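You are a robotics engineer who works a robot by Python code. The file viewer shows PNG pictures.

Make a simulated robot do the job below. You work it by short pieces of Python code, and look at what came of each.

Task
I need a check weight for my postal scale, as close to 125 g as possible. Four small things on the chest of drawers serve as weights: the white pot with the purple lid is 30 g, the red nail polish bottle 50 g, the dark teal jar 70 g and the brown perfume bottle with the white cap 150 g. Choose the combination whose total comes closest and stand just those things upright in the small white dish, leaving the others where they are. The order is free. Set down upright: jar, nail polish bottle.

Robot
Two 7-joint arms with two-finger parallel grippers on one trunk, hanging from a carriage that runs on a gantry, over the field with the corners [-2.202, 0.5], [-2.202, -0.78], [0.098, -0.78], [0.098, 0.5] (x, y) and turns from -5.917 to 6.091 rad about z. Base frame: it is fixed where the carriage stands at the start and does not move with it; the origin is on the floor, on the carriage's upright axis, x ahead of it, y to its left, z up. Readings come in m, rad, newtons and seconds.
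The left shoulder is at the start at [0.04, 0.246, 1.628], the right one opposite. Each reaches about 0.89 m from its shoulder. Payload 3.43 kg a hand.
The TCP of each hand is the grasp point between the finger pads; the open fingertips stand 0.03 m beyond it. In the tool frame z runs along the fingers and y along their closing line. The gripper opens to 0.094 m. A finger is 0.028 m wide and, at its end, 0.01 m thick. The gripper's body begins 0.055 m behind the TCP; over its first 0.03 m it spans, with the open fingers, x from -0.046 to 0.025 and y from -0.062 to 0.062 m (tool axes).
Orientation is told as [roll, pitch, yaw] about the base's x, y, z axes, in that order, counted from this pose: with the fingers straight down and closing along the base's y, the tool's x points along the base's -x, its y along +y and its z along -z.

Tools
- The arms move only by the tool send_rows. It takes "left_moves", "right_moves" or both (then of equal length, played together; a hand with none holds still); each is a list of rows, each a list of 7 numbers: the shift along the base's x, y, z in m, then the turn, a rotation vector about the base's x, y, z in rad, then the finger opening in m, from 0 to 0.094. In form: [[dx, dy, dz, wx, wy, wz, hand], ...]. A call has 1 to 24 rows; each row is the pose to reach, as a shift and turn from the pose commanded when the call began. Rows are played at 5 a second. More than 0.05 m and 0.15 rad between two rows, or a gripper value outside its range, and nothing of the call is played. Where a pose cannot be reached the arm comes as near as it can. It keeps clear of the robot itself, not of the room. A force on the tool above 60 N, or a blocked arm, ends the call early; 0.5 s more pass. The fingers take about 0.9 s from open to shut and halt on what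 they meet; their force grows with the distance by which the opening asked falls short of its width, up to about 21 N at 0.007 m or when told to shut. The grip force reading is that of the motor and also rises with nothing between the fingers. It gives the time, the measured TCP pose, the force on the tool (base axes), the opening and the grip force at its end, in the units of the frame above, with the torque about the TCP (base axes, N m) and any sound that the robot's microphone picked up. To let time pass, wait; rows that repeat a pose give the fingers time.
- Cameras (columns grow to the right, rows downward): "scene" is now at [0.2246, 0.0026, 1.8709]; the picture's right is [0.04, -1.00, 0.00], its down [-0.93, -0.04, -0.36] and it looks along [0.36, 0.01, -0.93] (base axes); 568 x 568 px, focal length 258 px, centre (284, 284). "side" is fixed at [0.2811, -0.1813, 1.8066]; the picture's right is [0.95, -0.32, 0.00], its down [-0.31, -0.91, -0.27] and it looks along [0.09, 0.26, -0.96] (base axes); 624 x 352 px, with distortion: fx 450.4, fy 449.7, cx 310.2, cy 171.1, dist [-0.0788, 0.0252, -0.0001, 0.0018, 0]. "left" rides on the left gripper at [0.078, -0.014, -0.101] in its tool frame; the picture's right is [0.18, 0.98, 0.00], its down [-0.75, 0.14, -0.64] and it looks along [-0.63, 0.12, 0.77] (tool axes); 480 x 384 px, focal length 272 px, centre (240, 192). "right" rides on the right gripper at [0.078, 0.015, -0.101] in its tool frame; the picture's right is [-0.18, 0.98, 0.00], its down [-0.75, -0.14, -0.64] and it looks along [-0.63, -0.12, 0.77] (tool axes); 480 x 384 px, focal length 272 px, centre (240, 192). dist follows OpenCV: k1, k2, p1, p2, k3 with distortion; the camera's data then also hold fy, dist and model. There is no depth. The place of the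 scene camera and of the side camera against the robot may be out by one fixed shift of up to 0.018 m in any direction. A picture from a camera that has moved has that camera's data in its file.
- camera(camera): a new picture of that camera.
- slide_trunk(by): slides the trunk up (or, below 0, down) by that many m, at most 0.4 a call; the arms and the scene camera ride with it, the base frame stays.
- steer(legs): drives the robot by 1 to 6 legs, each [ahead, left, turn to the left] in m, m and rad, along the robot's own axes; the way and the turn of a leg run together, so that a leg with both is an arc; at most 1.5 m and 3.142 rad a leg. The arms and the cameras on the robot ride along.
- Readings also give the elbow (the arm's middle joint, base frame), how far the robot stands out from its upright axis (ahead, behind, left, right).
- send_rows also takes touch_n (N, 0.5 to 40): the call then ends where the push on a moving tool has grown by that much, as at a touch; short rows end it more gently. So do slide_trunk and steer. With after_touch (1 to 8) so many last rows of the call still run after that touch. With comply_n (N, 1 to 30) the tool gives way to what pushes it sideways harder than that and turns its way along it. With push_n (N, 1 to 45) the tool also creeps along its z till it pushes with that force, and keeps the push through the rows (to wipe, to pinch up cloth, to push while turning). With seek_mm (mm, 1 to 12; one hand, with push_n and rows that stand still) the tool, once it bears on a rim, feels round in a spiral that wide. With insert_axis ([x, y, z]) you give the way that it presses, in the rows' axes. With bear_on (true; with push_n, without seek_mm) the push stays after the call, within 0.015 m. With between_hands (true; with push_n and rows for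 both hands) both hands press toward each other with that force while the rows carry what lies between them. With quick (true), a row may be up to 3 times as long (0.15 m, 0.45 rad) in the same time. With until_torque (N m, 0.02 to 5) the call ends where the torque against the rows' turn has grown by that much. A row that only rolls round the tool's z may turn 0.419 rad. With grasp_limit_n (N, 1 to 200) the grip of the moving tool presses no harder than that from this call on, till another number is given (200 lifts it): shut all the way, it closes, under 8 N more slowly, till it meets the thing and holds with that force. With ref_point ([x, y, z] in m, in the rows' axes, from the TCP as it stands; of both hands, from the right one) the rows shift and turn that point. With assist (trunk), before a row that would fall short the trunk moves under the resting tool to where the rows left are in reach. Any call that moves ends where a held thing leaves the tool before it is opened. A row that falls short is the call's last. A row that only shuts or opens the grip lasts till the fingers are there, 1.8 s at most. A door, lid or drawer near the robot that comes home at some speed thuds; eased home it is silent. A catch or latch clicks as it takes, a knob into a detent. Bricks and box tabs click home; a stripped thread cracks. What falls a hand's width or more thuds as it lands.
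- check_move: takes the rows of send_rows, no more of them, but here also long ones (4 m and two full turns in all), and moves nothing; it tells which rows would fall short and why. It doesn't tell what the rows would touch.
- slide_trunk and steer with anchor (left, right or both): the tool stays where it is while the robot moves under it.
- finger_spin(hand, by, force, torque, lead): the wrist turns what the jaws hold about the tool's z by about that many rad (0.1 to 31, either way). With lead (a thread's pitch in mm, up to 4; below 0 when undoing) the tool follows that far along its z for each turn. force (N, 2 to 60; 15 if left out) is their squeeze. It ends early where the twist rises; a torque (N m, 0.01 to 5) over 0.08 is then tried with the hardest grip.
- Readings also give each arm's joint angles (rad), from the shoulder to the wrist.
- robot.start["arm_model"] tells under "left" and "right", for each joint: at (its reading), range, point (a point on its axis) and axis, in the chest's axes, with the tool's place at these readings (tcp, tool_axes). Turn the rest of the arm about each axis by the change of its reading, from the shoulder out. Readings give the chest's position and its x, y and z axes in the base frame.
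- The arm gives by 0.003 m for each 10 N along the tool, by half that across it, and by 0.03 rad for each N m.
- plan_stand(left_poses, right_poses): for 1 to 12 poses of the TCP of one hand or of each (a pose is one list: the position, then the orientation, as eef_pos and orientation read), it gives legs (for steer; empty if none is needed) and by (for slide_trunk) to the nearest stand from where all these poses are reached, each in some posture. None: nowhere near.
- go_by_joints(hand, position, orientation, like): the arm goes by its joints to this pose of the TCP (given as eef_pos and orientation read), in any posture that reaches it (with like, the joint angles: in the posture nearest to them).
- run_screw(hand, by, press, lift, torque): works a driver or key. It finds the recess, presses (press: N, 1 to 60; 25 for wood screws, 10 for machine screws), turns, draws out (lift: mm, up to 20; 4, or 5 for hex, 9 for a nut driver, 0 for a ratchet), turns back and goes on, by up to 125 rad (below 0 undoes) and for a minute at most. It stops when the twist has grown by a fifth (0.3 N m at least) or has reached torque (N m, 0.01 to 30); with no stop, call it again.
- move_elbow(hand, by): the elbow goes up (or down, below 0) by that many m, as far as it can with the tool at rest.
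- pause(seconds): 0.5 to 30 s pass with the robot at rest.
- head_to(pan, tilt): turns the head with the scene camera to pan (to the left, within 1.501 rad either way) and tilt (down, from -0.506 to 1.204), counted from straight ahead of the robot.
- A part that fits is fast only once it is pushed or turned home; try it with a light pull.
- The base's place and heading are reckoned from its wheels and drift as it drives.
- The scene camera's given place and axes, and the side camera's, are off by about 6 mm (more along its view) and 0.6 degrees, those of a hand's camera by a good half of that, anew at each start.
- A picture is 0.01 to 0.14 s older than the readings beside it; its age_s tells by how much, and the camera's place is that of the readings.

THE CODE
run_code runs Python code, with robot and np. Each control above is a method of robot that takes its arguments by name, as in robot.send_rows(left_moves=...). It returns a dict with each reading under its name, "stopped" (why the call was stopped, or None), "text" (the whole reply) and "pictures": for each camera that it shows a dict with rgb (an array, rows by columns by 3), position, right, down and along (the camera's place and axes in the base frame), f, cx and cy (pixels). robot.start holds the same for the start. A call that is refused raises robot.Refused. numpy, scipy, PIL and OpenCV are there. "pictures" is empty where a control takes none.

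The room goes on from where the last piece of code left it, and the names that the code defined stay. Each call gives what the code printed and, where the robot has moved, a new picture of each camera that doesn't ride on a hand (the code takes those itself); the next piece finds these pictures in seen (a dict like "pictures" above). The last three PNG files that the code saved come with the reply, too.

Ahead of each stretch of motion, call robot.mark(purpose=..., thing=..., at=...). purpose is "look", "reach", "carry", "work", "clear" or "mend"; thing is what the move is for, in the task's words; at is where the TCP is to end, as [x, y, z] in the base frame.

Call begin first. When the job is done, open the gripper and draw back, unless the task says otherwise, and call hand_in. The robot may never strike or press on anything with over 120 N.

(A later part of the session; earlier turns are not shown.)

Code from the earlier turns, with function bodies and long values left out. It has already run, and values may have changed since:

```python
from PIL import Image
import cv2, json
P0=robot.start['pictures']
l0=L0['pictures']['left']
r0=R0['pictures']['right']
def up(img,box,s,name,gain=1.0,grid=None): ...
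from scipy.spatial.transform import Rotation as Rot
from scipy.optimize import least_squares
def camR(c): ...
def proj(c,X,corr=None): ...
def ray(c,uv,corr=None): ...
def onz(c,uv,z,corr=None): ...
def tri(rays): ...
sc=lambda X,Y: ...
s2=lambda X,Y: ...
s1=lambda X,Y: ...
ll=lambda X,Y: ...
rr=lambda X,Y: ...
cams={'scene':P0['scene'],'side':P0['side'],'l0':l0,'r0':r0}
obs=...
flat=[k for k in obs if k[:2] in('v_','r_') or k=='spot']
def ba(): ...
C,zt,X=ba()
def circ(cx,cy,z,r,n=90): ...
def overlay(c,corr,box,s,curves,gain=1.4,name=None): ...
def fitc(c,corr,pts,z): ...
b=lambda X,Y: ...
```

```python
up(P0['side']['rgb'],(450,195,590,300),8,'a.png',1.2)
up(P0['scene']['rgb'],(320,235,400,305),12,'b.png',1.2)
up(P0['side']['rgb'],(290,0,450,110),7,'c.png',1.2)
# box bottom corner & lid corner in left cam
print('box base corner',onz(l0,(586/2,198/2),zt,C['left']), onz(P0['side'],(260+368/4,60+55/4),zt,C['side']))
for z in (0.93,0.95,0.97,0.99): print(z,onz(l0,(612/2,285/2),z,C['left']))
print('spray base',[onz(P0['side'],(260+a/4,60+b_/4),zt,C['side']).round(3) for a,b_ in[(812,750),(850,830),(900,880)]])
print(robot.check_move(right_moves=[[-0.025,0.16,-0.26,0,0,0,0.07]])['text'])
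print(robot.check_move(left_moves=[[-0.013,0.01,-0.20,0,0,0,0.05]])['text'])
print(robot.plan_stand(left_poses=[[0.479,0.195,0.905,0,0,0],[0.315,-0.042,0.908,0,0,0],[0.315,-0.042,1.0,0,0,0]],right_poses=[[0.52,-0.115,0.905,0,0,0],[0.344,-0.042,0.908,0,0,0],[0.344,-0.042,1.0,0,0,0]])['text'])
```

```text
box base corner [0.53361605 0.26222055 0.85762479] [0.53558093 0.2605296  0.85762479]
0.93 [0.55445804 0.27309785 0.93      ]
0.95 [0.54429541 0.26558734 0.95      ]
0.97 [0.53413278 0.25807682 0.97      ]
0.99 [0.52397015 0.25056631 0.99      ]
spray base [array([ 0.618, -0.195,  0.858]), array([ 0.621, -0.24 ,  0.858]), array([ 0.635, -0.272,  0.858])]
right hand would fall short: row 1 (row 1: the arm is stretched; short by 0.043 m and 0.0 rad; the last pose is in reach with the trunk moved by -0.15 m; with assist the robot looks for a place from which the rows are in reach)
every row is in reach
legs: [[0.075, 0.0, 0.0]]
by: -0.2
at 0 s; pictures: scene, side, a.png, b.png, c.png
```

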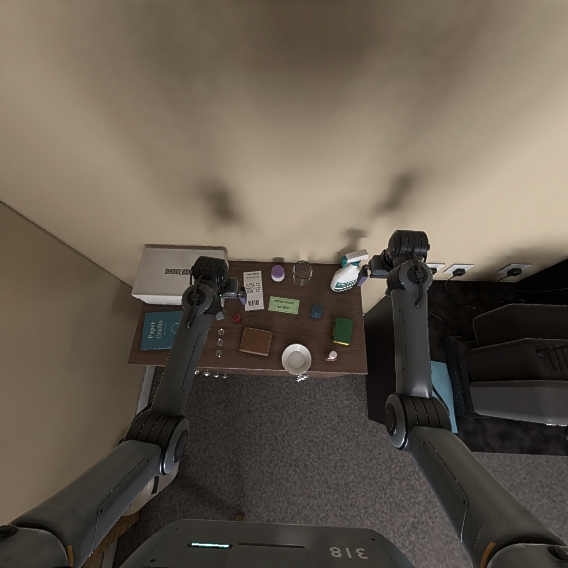

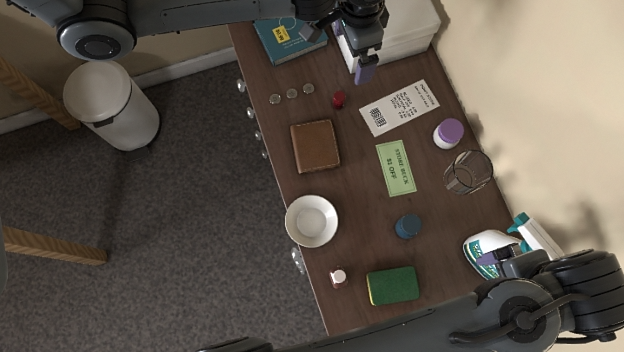

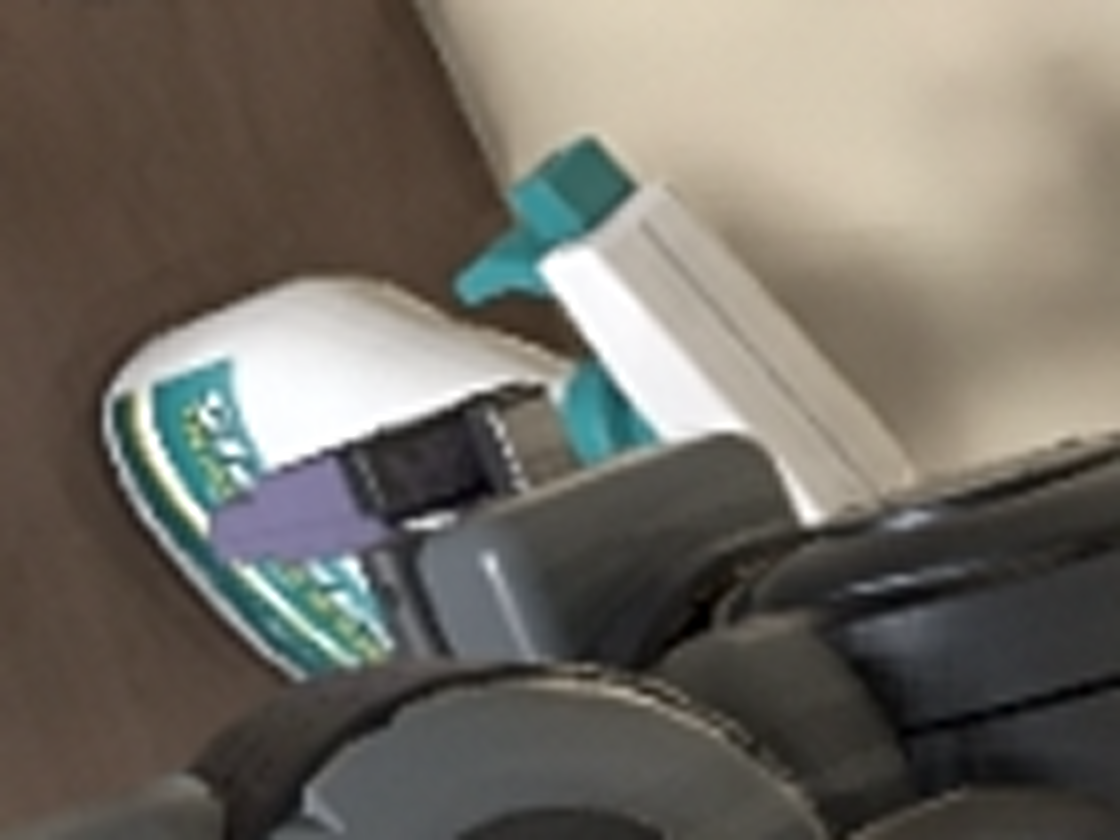

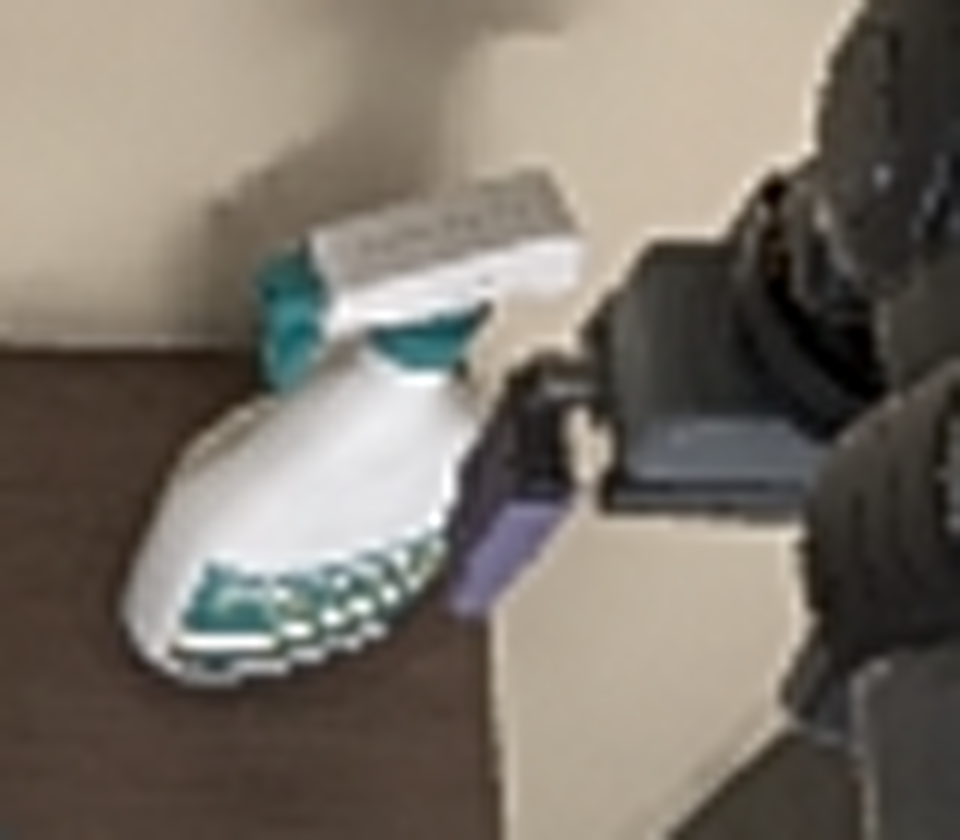

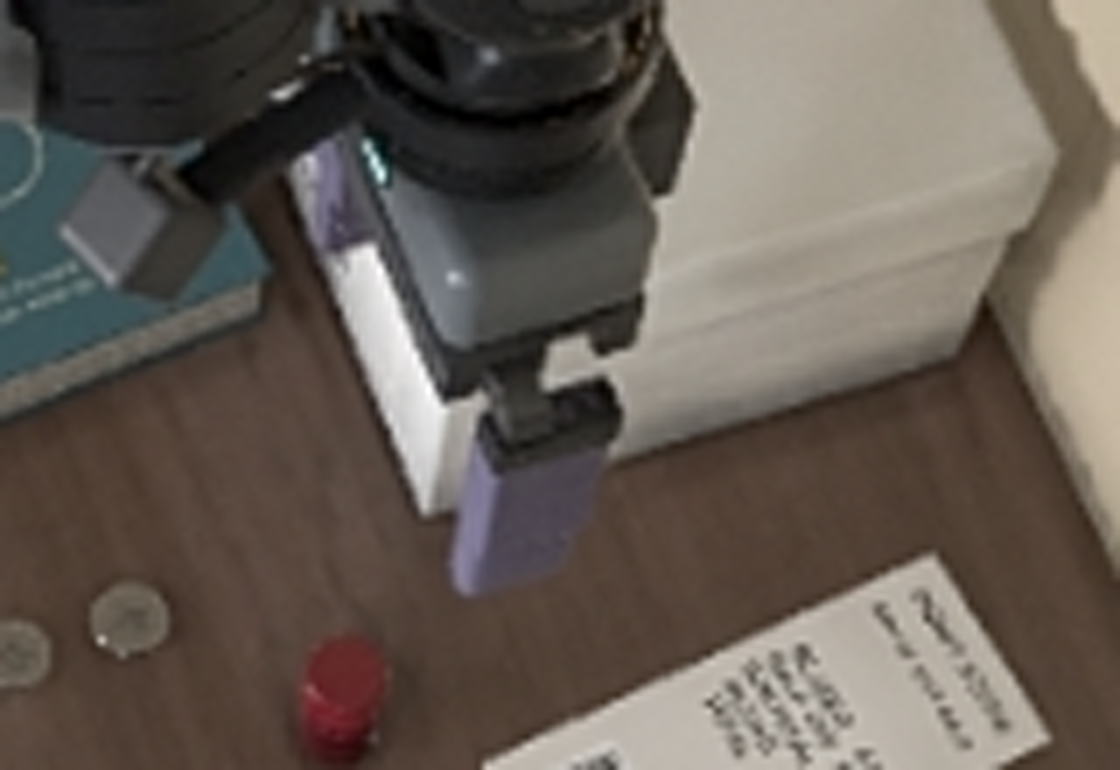

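```python
state=dict(robot.start)
def upd(r):
    global state
    for k,v in r.items():
        if k not in('pictures','text'): state[k]=v
    return r
def brief(r):
    print('stopped:',r['stopped'],'t',r.get('time_s'))
    for h in('left','right'):
        print(h,r[h+'_eef_pos'],r[h+'_orientation'],'F',r[h+'_wrist_force'],'w',r[h+'_width'],'gf',r[h+'_finger_force'])
from scipy.interpolate import CubicSpline, PchipInterpolator
def path(hand,pts,n,w,rot=(0,0,0),ease=True):
    p0=np.array(state[hand+'_eef_pos'],float)
    W=np.vstack([p0]+[np.array(p,float) for p in pts])
    d=np.r_[0,np.cumsum(np.linalg.norm(np.diff(W,axis=0),axis=1)+1e-6)]; d/=d[-1]
    f=PchipInterpolator(d,W,axis=0)
    t=np.arange(1,n+1)/n
    s=(0.5*t+0.5*(1-np.cos(np.pi*t))/2) if ease else t
    w0,w1=(w,w) if np.isscalar(w) else w
    return [[*(f(a)-p0).tolist(),*(np.array(rot)*a).tolist(),float(w0+(w1-w0)*a)] for a in s]
rows=path('right',[[0.512,-0.116,1.135]],6,(0.094,0.068))
print(robot.check_move(right_moves=rows)['text'])
robot.mark(purpose='reach',thing='dark teal jar',at=[0.519,-0.116,0.905])
r=upd(robot.send_rows(right_moves=rows)); brief(r)
if not r['stopped']:
    r=upd(robot.slide_trunk(by=-0.14)); brief(r); print(r['text'])
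l1=robot.camera(camera='left')['pictures']['left']; r1=robot.camera(camera='right')['pictures']['right']
up(l1['rgb'],(0,0,480,384),2,'l1.png',1.3);up(r1['rgb'],(0,0,480,384),2,'r1.png',1.3)
```

```text
every row is in reach
stopped: None t 1.7
left [0.4918, 0.1851, 1.1039] [0.0, 0.001, 0.001] F [-0.1, 0.0, 0.1] w 0.0942 gf 0.1
right [0.5136, -0.1145, 1.131] [-0.001, -0.001, -0.002] F [0.0, -0.2, -0.5] w 0.068 gf 0.0
stopped: None t 4.0
left [0.4921, 0.1845, 0.9653] [0.0, 0.001, 0.001] F [-0.3, 1.1, -0.9] w 0.0942 gf 0.0
right [0.5132, -0.116, 0.9922] [0.001, -0.001, -0.002] F [1.1, 0.0, 0.1] w 0.068 gf 0.0
time_s: 4.0
left_eef_pos: [0.4921, 0.1845, 0.9653]
left_orientation: [0.0, 0.001, 0.001]
left_wrist_force: [-0.3, 1.1, -0.9]
left_torque: [-0.03, 0.01, 0.0]
left_width: 0.0942
left_finger_force: 0.0
left_joint angles: [0.185, -0.024, -0.131, 1.454, -0.005, -1.641, 0.138]
left_elbow: [0.1343, 0.2336, 1.1625]
right_eef_pos: [0.5132, -0.116, 0.9922]
right_orientation: [0.001, -0.001, -0.002]
right_wrist_force: [1.1, 0.0, 0.1]
right_torque: [0.01, 0.02, -0.01]
right_width: 0.068
right_finger_force: 0.0
right_joint angles: [0.288, -0.075, -0.272, 1.384, 0.051, -1.681, 0.232]
right_elbow: [0.1642, -0.2135, 1.1744]
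trunk travel left (down, up): [-0.641, 0.14]
robot x, y, heading: [0.0004, 0.0032, -0.004]
stands out: [0.56, 0.094, 0.305, 0.308]
chest position: [-0.0, 0.0003, 1.4893]
chest axes: [[1.0, 0.0, 0.0], [0.0, 1.0, 0.0], [0.0, 0.0, 1.0]]
head pan, tilt: [0.042, 1.201]
at 4 s; pictures: scene, side, l1.png, r1.png
```

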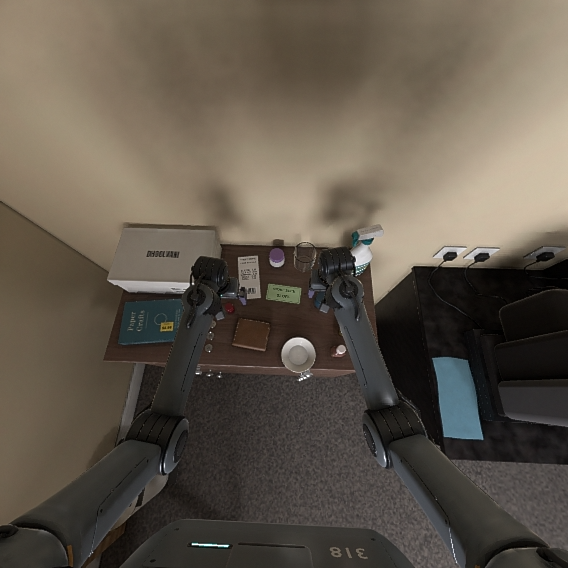

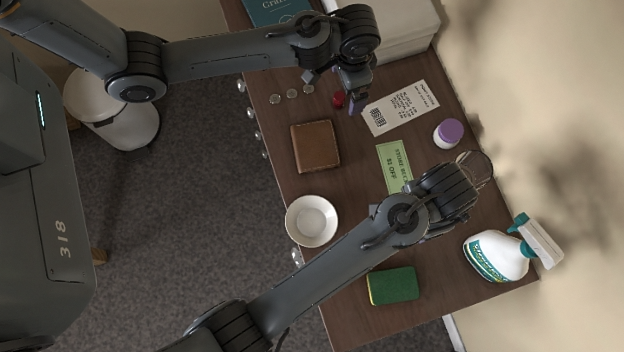

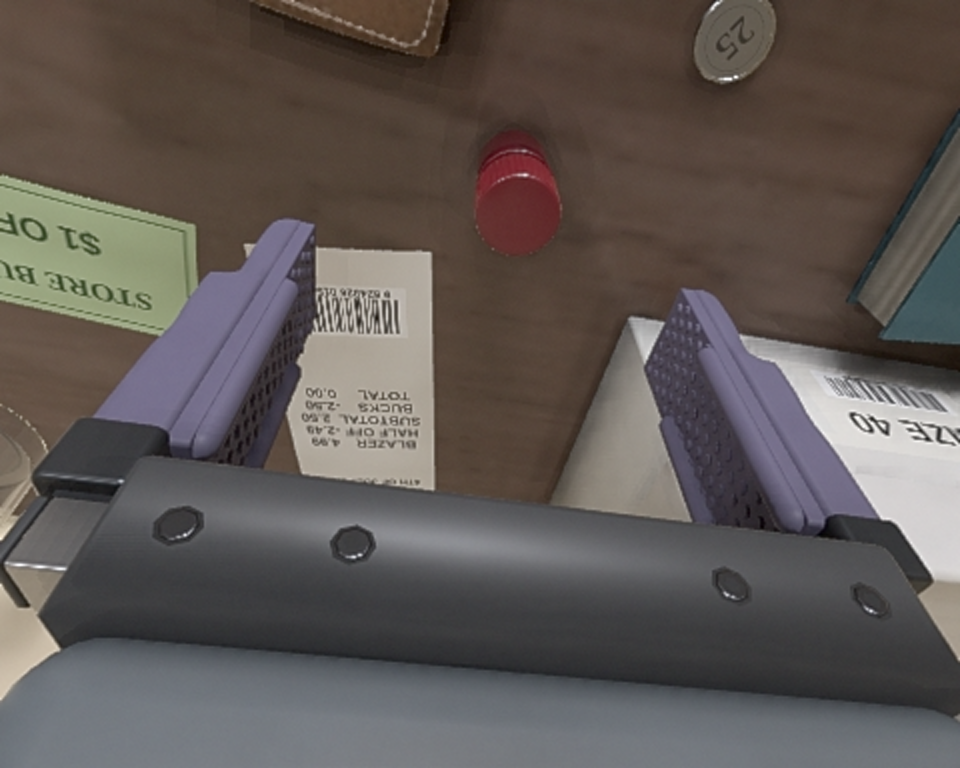

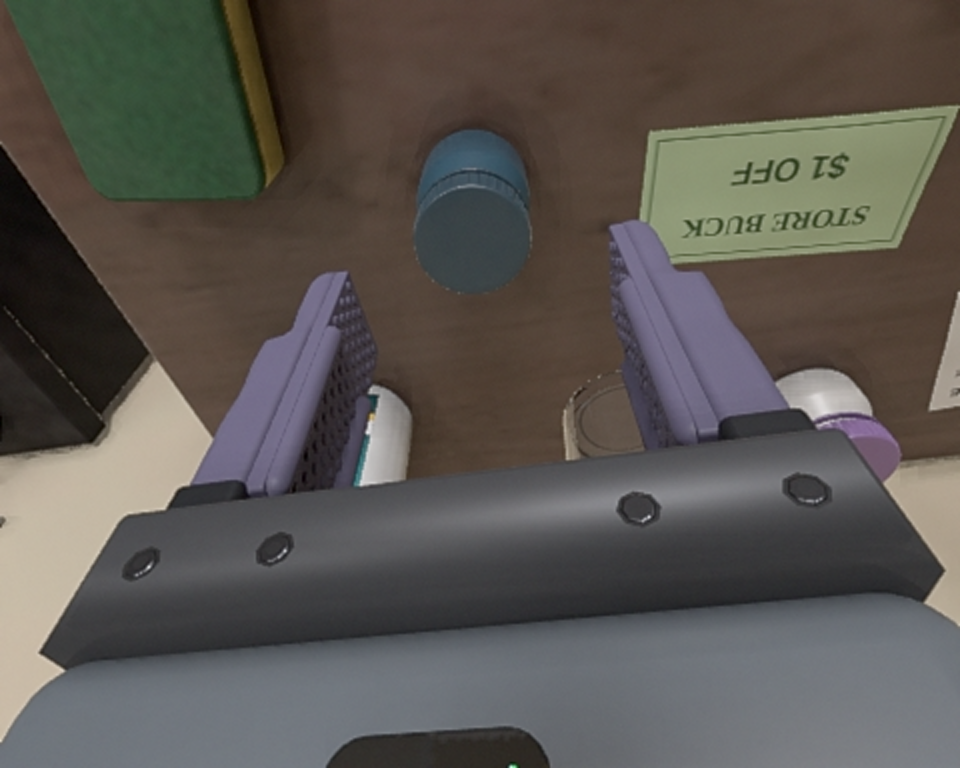

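```python
S1=dict(seen)
up(r1['rgb'],(190,55,285,155),10,'a.png',1.7)
up(l1['rgb'],(225,55,295,135),12,'b.png',1.7)
up(r1['rgb'],(300,40,480,215),6,'c.png',1.2)
```

```text
at 4 s; pictures: a.png, b.png, c.png
```

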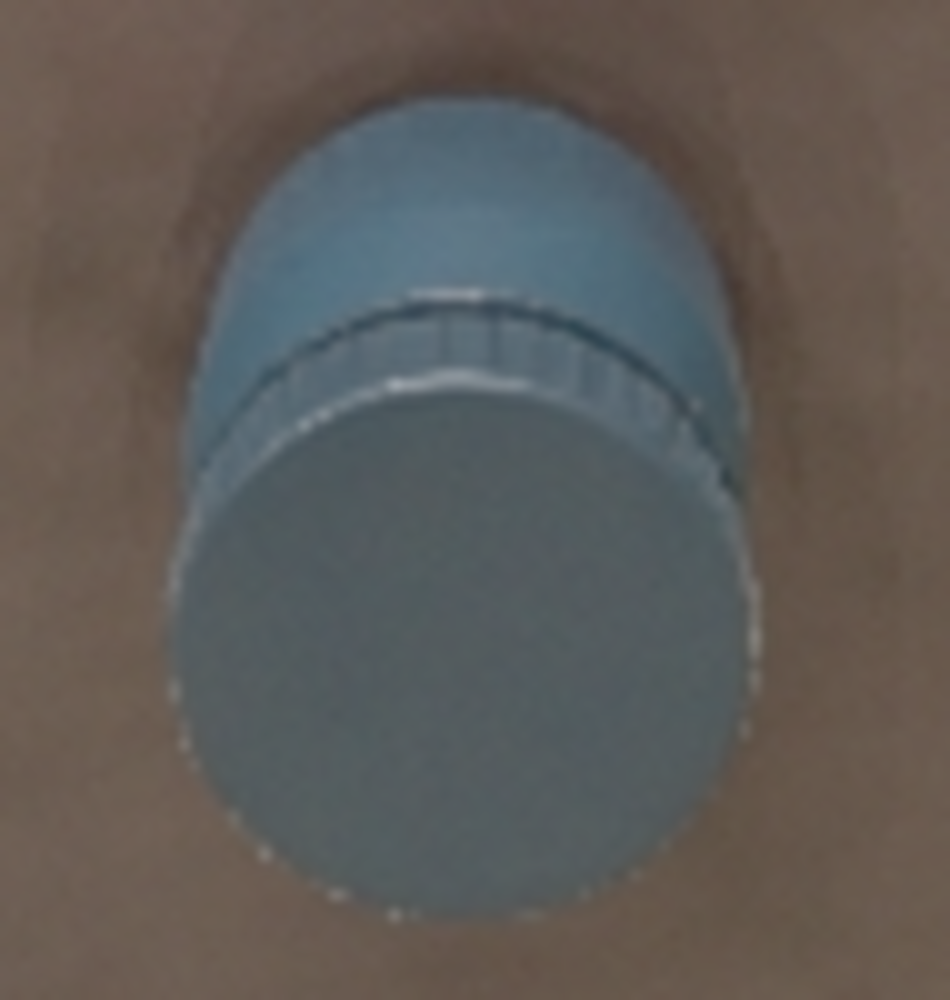

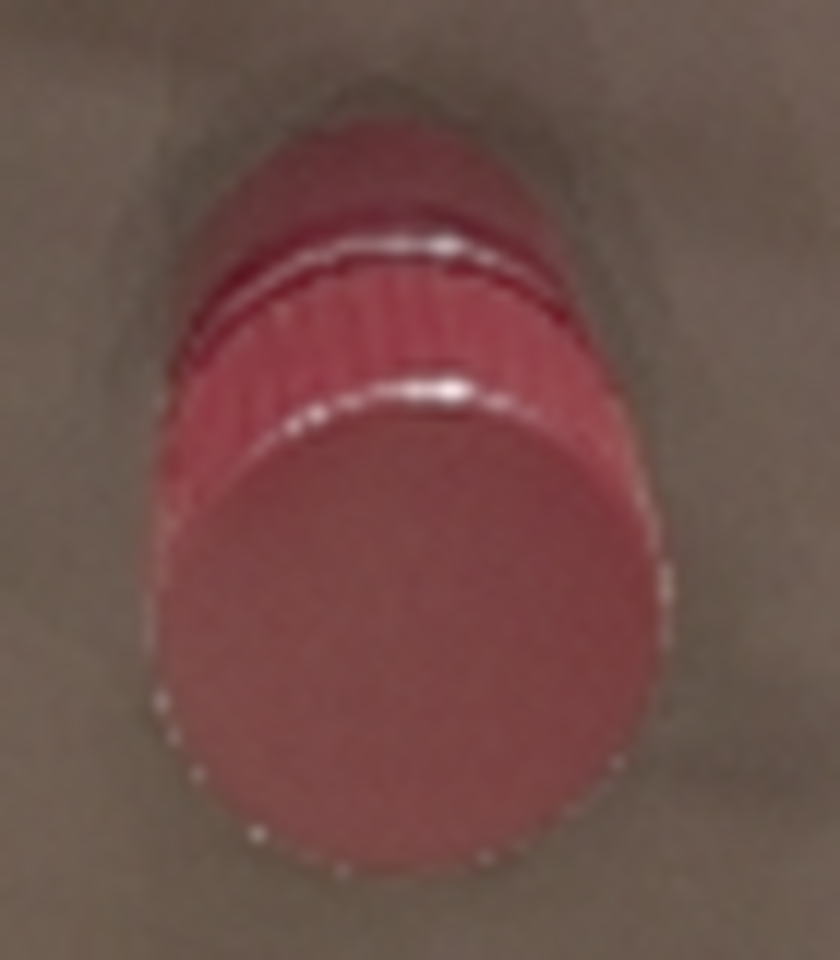

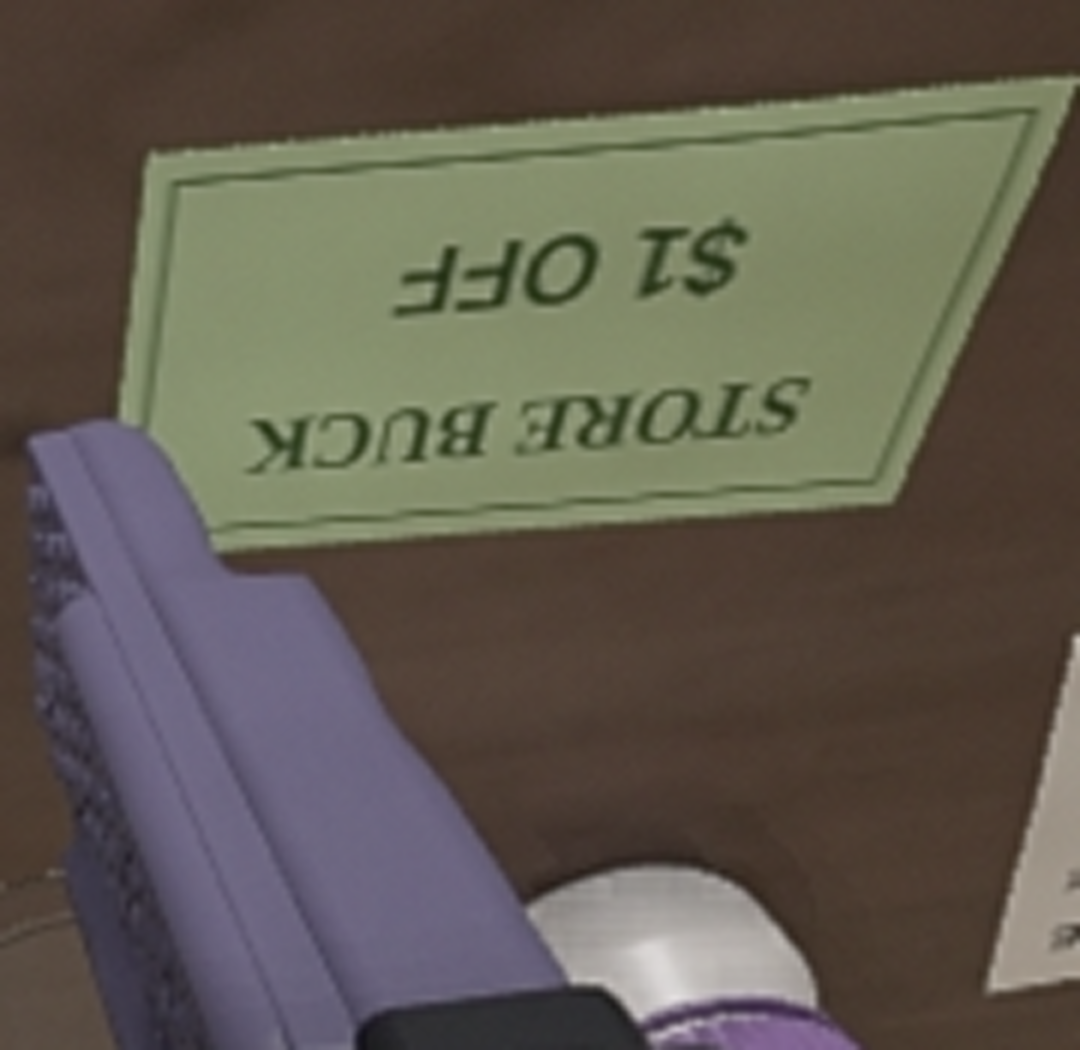

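```python
up(l1['rgb'],(0,70,240,190),5,'a.png',1.2)
up(S1['scene']['rgb'],(220,245,360,385),8,'b.png',1.3)
up(S1['scene']['rgb'],(275,332,323,380),20,'c.png',0.7)
```

```text
at 4 s; pictures: a.png, b.png, c.png
```

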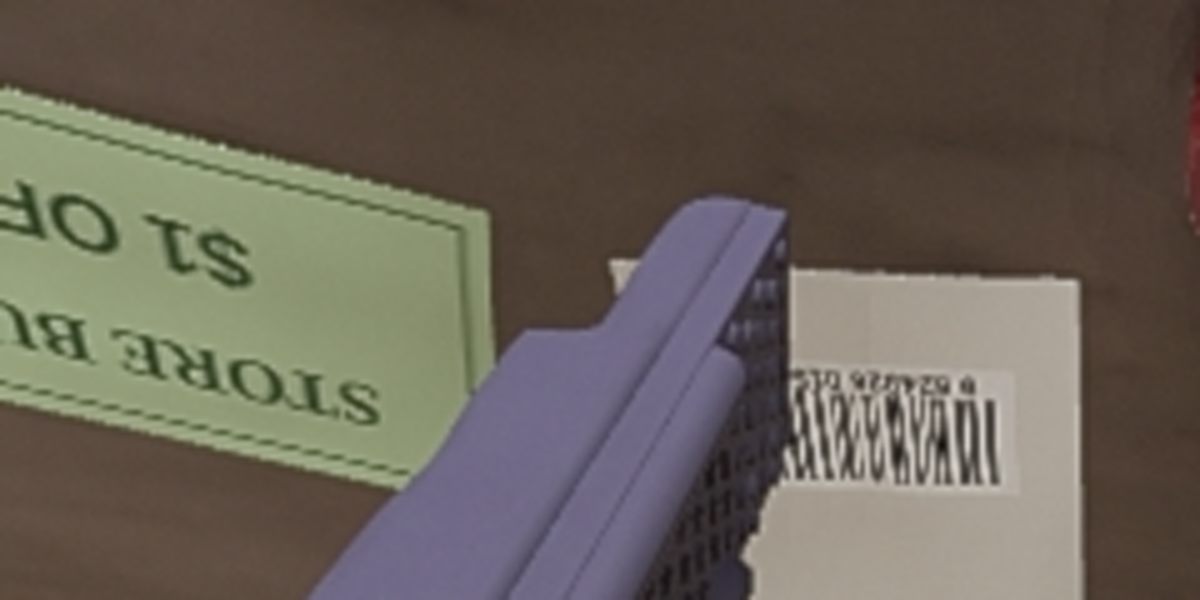

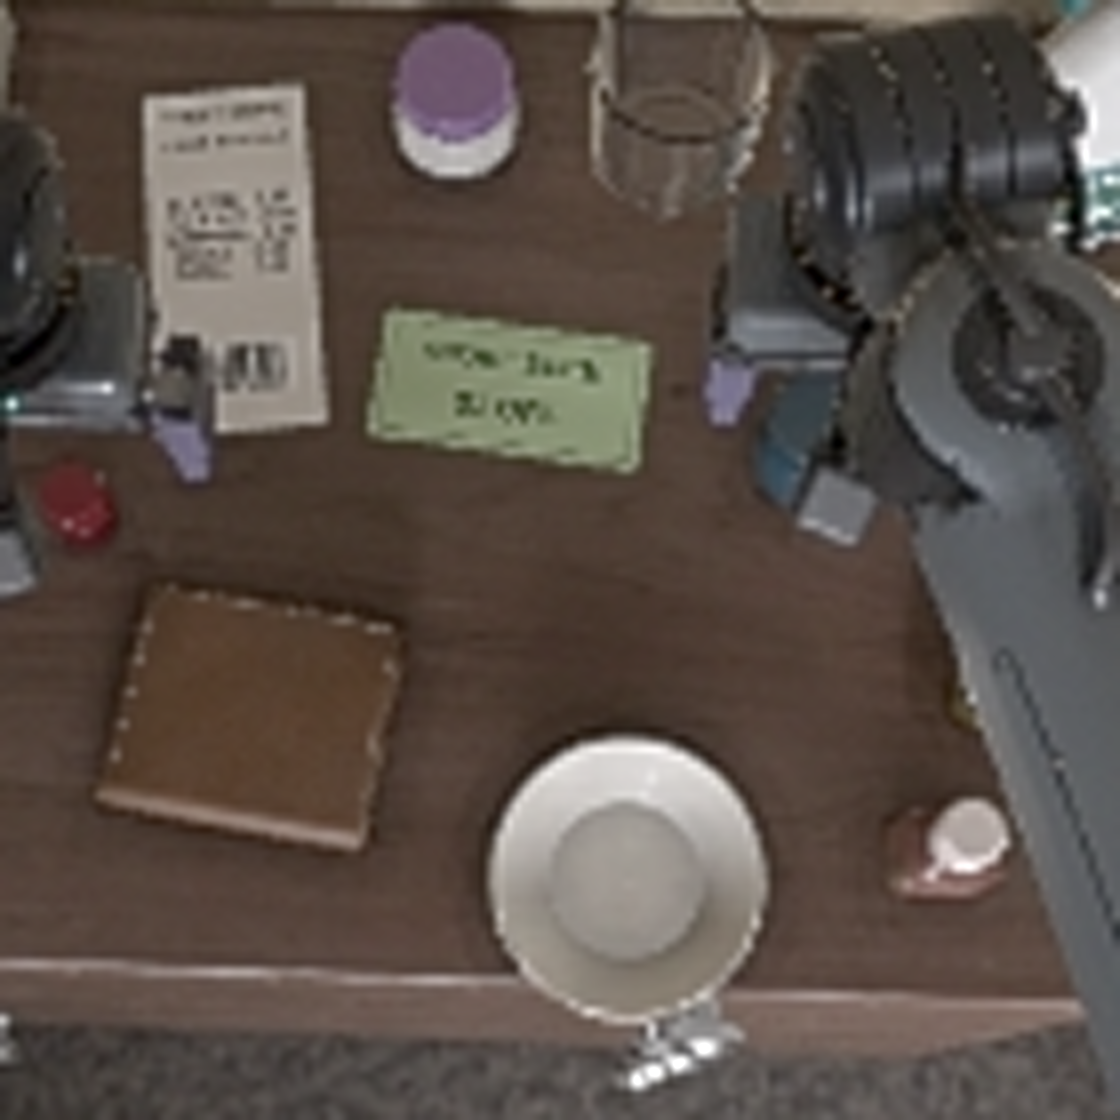

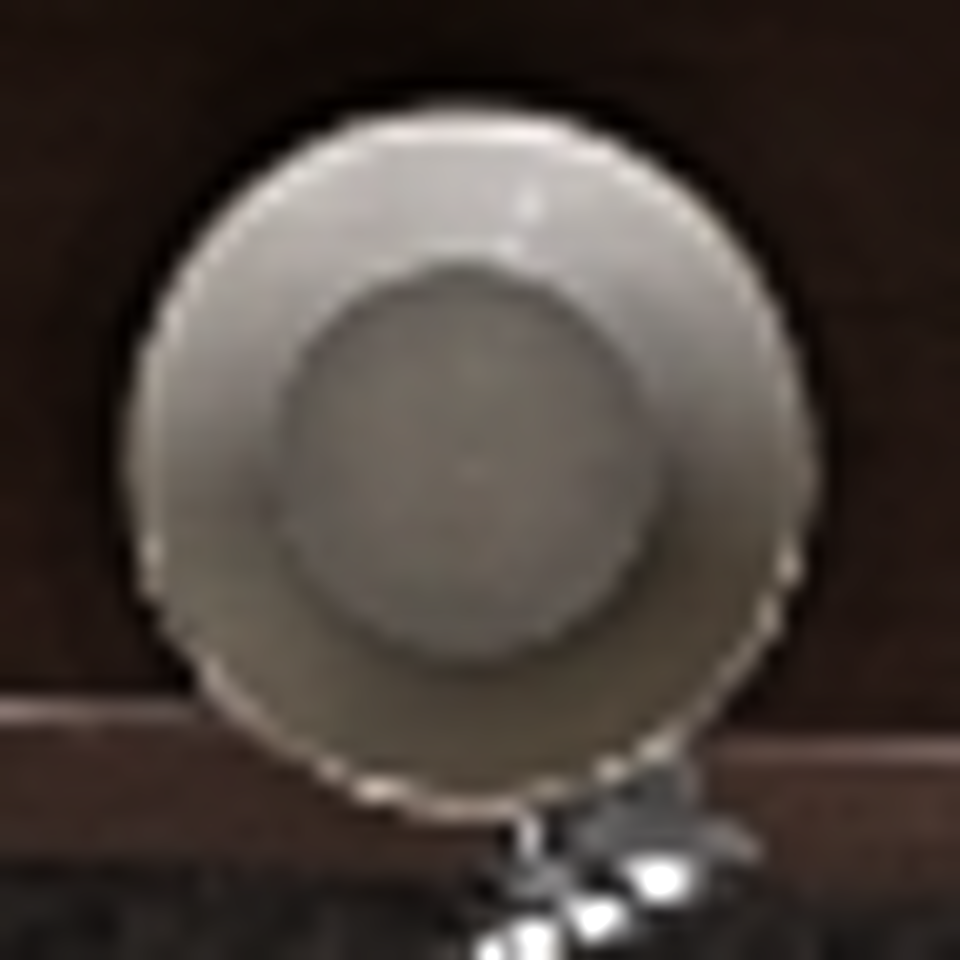

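```python
cams.update({'l1':l1,'r1':r1,'scene1':S1['scene']})
la=lambda X,Y:(X/5,70+Y/5); rc=lambda X,Y:(300+X/6,40+Y/6); sb=lambda X,Y:(220+X/8,245+Y/8)
obs['v_nl'].update({'l1':la(489,212),'r1':rc(1082,74),'scene1':sb(367,437)})
obs['v_nr'].update({'r1':rc(148,154),'scene1':sb(639,474)})
obs['v_fl'].update({'r1':rc(893,503),'scene1':sb(388,308)})
obs['v_fr'].update({'scene1':sb(654,342)})
obs['r_nl'].update({'l1':la(1080,280)})
obs['r_nr'].update({'l1':la(609,259),'scene1':sb(329,423)})
obs['r_fr'].update({'r1':rc(986,995),'scene1':sb(303,83)})
obs['r_fl'].update({'scene1':sb(141,97)})
obs['dish_rim']['scene1']=sb(629,879); obs['dish_bot']['scene1']=sb(629,882)
ja=lambda X,Y:(190+X/10,55+Y/10); nb=lambda X,Y:(225+X/12,55+Y/12)
circs={
 'jar_top':{'r1':[ja(172,650),ja(185,745),ja(265,855),ja(395,915),ja(470,922),ja(590,895),ja(720,790),ja(758,640),ja(455,372),ja(305,420),ja(205,520),ja(640,425),ja(730,530)],
            'r0':[rr(236,20),rr(262,85),rr(340,118),rr(425,90),rr(488,10)],
            'side':[s1(885,305),s1(1027,305),s1(956,235),s1(956,377)]},
 'np_top':{'l1':[nb(150,620),nb(160,702),nb(258,834),nb(400,882),nb(487,860),nb(620,763),nb(670,600),nb(430,385),nb(295,422),nb(185,520),nb(570,430),nb(640,510)],
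           'l0':[b(272,500),b(640,485),b(460,310),b(450,700),b(315,622),b(568,652)],
           'side':[s2(189,212),s2(283,212),s2(236,165),s2(236,259)]},
}
def camkind(c): return 'scene' if c.startswith('scene') else 'side' if c.startswith('side') else 'left' if c[0]=='l' else 'right'
def ba2(verbose=True):
    names=[k for k in obs if k not in circs]; cn=['scene','side','left','right']; ck=list(circs)
    X0=np.array([X[k] if k in X else tri([ray(cams[c],uv) for c,uv in obs[k].items()])[0] for k in names])
    K0=np.array([[*X[k],0.02] for k in ck]); n=len(names)
    def f(x):
        C=x[:24].reshape(4,6); zt=x[24]; XX=x[25:25+3*n].reshape(-1,3); K=x[25+3*n:].reshape(-1,4); r=[]
        for i,k in enumerate(names):
            for c,uv in obs[k].items():
                r+=list((proj(cams[c],XX[i],C[cn.index(camkind(c))])[0]-uv)/0.4)
            if k in flat: r.append((XX[i,2]-zt)/0.0003)
        for i,k in enumerate(ck):
            for c,pts in circs[k].items():
                for uv in pts:
                    q=onz(cams[c],uv,K[i,2],C[cn.index(camkind(c))]); dist=np.linalg.norm(q-cams[c]['position'])
                    r.append((np.linalg.norm(q[:2]-K[i,:2])-K[i,3])/dist*cams[c]['f']/0.6)
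        for j in range(4):
            r+=list(C[j,:3]/(0.010 if j<2 else 0.0025))+list(C[j,3:]/(0.007 if j<2 else 0.004))
        return np.array(r)
    s=least_squares(f,np.r_[np.zeros(24),zt,X0.ravel(),K0.ravel()])
    sd=np.sqrt(np.diag(np.linalg.inv(s.jac.T@s.jac)))
    C={m:s.x[6*j:6*j+6] for j,m in enumerate(cn)}
    print('cost',s.cost,'zt',s.x[24],sd[24])
    for m in cn: print(m,C[m].round(4))
    XX={}
    for i,k in enumerate(names):
        XX[k]=s.x[25+3*i:28+3*i]
        if k not in flat: print(k,XX[k].round(4),sd[25+3*i:28+3*i].round(4))
    for i,k in enumerate(ck):
        o=25+3*n+4*i; XX[k]=s.x[o:o+3]; print(k,s.x[o:o+4].round(4),sd[o:o+4].round(4))
    return C,s.x[24],XX
C,zt,X=ba2()
J=X['jar_top'];N=X['np_top']
for z in(zt,zt+0.002,zt+0.004):
    print('jar base radii',[round(float(np.linalg.norm(onz(r1,p,z,C['right'])[:2]-J[:2])),4) for p in [ja(470,93),ja(350,122),ja(265,195),ja(222,280),ja(580,120),ja(670,195),ja(718,285)]])
    print('np base radii',[round(float(np.linalg.norm(onz(l1,p,z,C['left'])[:2]-N[:2])),4) for p in [nb(385,112),nb(290,140),nb(215,205),nb(180,290),nb(480,140),nb(545,215)]])
a=overlay(r1,C['right'],(190,55,285,155),10,[circ(*J,0.0207),circ(J[0],J[1],zt,0.0215),circ(J[0],J[1],J[2]-0.013,0.022)],1.7,'a.png')
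a=overlay(l1,C['left'],(225,55,295,135),12,[circ(*N,0.0128),circ(N[0],N[1],zt,0.012),circ(N[0],N[1],N[2]-0.02,0.0128)],1.7,'b.png')
```

```text
cost 24.881545532278064 zt 0.8609317857799478 0.0021520560189932196
scene [ 0.0044 -0.0124  0.0077  0.0065  0.0006  0.0023]
side [ 0.0077  0.0072  0.0038 -0.0031 -0.0052 -0.0007]
left [ 0.0006 -0.0011  0.001   0.0066 -0.0078 -0.0064]
right [ 0.0001  0.0005 -0.002   0.0007 -0.0007 -0.0016]
dish_rim [ 0.3336 -0.044   0.8797] [0.0021 0.0021 0.0084]
dish_bot [ 0.3335 -0.0447  0.8664] [0.0021 0.0021 0.0085]
jar_top [ 0.5167 -0.1188  0.9207  0.0202] [0.002  0.0019 0.0021 0.0002]
np_top [0.4773 0.1915 0.9058 0.0129] [0.002  0.0019 0.0027 0.0002]
jar base radii [0.0213, 0.0215, 0.0217, 0.0221, 0.0211, 0.0211, 0.0215]
np base radii [0.0136, 0.0133, 0.013, 0.0125, 0.0134, 0.0126]
jar base radii [0.0218, 0.0219, 0.022, 0.0221, 0.0216, 0.0214, 0.0216]
np base radii [0.0141, 0.0138, 0.0134, 0.0127, 0.0138, 0.0128]
jar base radii [0.0223, 0.0224, 0.0222, 0.0221, 0.0221, 0.0217, 0.0216]
np base radii [0.0147, 0.0143, 0.0138, 0.0129, 0.0142, 0.013]
at 4 s; pictures: a.png, b.png
```

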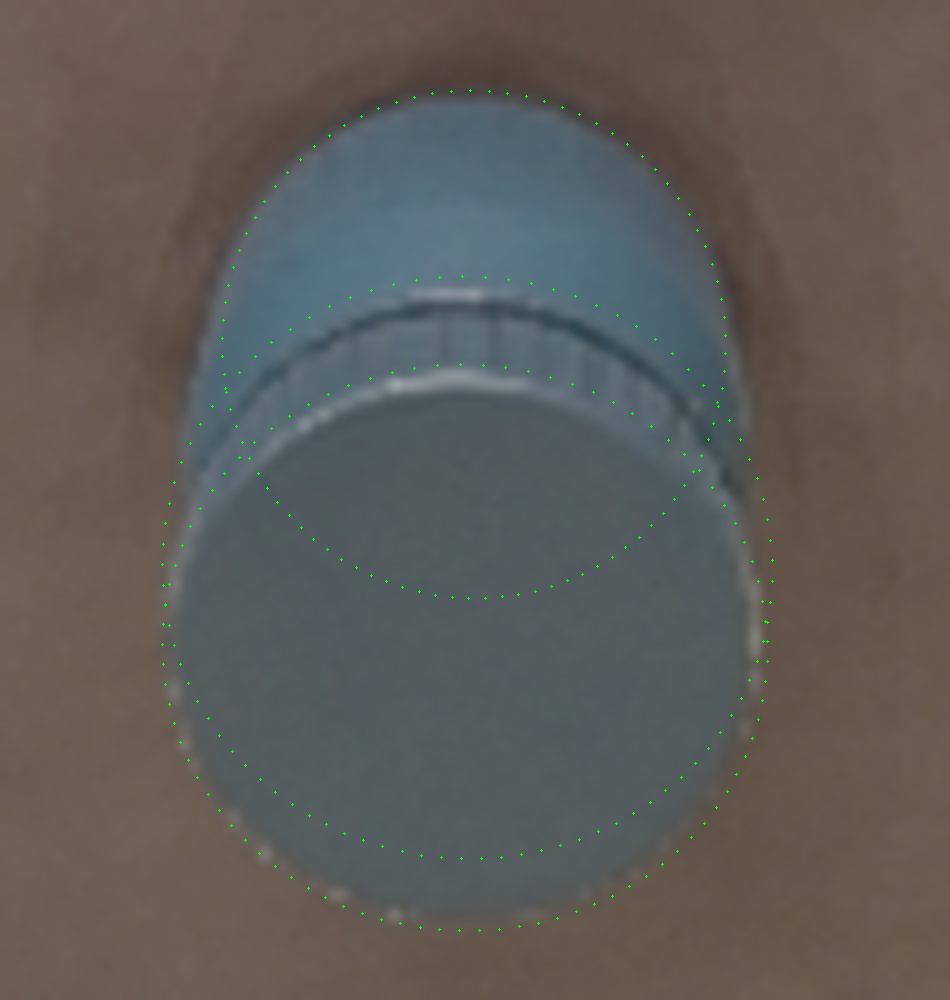

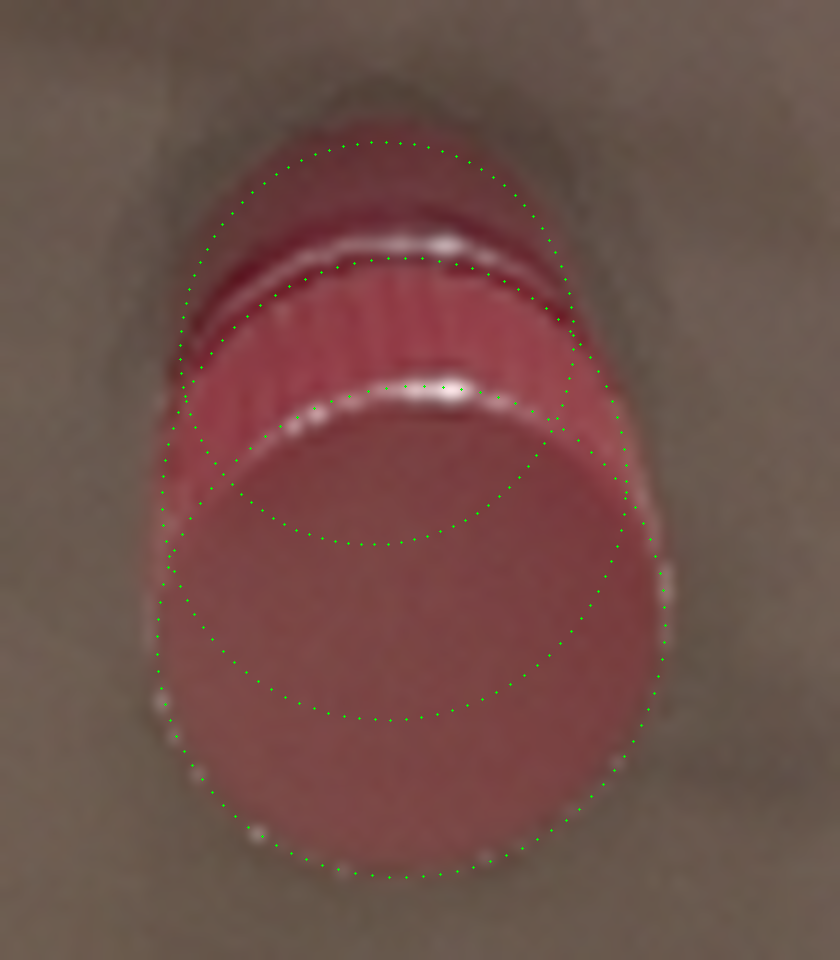

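```python
def tcpz(h): return np.array(state[h+'_eef_pos'])
T=tcpz('right')
for nm,corr in(('raw',None),('fit',C['right'])):
    print(nm,[ (onz(r1,p,T[2]-0.03,corr)-T).round(4) for p in [(347/2,271/2),rc(25,438)]])
    print('  screws',[ (onz(r1,(a/2,b_/2),T[2]+0.06,corr)-T).round(4) for a,b_ in [(141,563),(275,548),(639,508),(807,489)]])
T=tcpz('left')
for nm,corr in(('raw',None),('fit',C['left'])):
    print(nm,[ (onz(l1,p,T[2]-0.03,corr)-T).round(4) for p in [la(788,211),(681/2,290/2)]])
    print('  screws',[ (onz(l1,(a/2,b_/2),T[2]+0.06,corr)-T).round(4) for a,b_ in [(178,525),(353,543),(731,584),(870,600)]])
up(r1['rgb'],(130,100,370,260),5,'a.png',1.2)
up(l1['rgb'],(110,95,390,275),4,'b.png',1.2)
for cname,pts,z in(('side',[s1(152,298),s1(361,296),s1(256,195),s1(256,401)],0.865),('side',[s1(70,290),s1(443,288),s1(256,102),s1(256,475)],0.882),('scene1',[sb(551,882),sb(707,882),sb(629,803),sb(629,961)],0.865)):
    print(fitc(cams[cname],C[camkind(cname)],pts,z))
```

```text
raw [array([-0.0139, -0.0331, -0.03  ]), array([-0.0138,  0.036 , -0.03  ])]
  screws [array([-0.0201, -0.0422,  0.06  ]), array([-0.0201, -0.0229,  0.06  ]), array([-0.02  ,  0.0238,  0.06  ]), array([-0.02 ,  0.043,  0.06 ])]
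fit [array([-0.014 , -0.0336, -0.03  ]), array([-0.0141,  0.0364, -0.03  ])]
  screws [array([-0.0184, -0.0445,  0.06  ]), array([-0.0185, -0.0244,  0.06  ]), array([-0.0185,  0.0244,  0.06  ]), array([-0.0186,  0.0444,  0.06  ])]
raw [array([-0.0135, -0.0459, -0.03  ]), array([-0.0127,  0.0529, -0.03  ])]
  screws [array([-0.0136, -0.0425,  0.06  ]), array([-0.0136, -0.0206,  0.06  ]), array([-0.0132,  0.033 ,  0.06  ]), array([-0.0128,  0.0554,  0.06  ])]
fit [array([-0.0151, -0.0465, -0.03  ]), array([-0.0148,  0.0506, -0.03  ])]
  screws [array([-0.0164, -0.0414,  0.06  ]), array([-0.0168, -0.0203,  0.06  ]), array([-0.0172,  0.0303,  0.06  ]), array([-0.0172,  0.0511,  0.06  ])]
(array([ 0.3334, -0.0444,  0.0312]), np.float64(0.0001))
(array([ 0.3336, -0.0438,  0.0551]), np.float64(0.0003))
(array([ 0.3347, -0.0447,  0.0314]), np.float64(0.0003))
at 4 s; pictures: a.png, b.png
```

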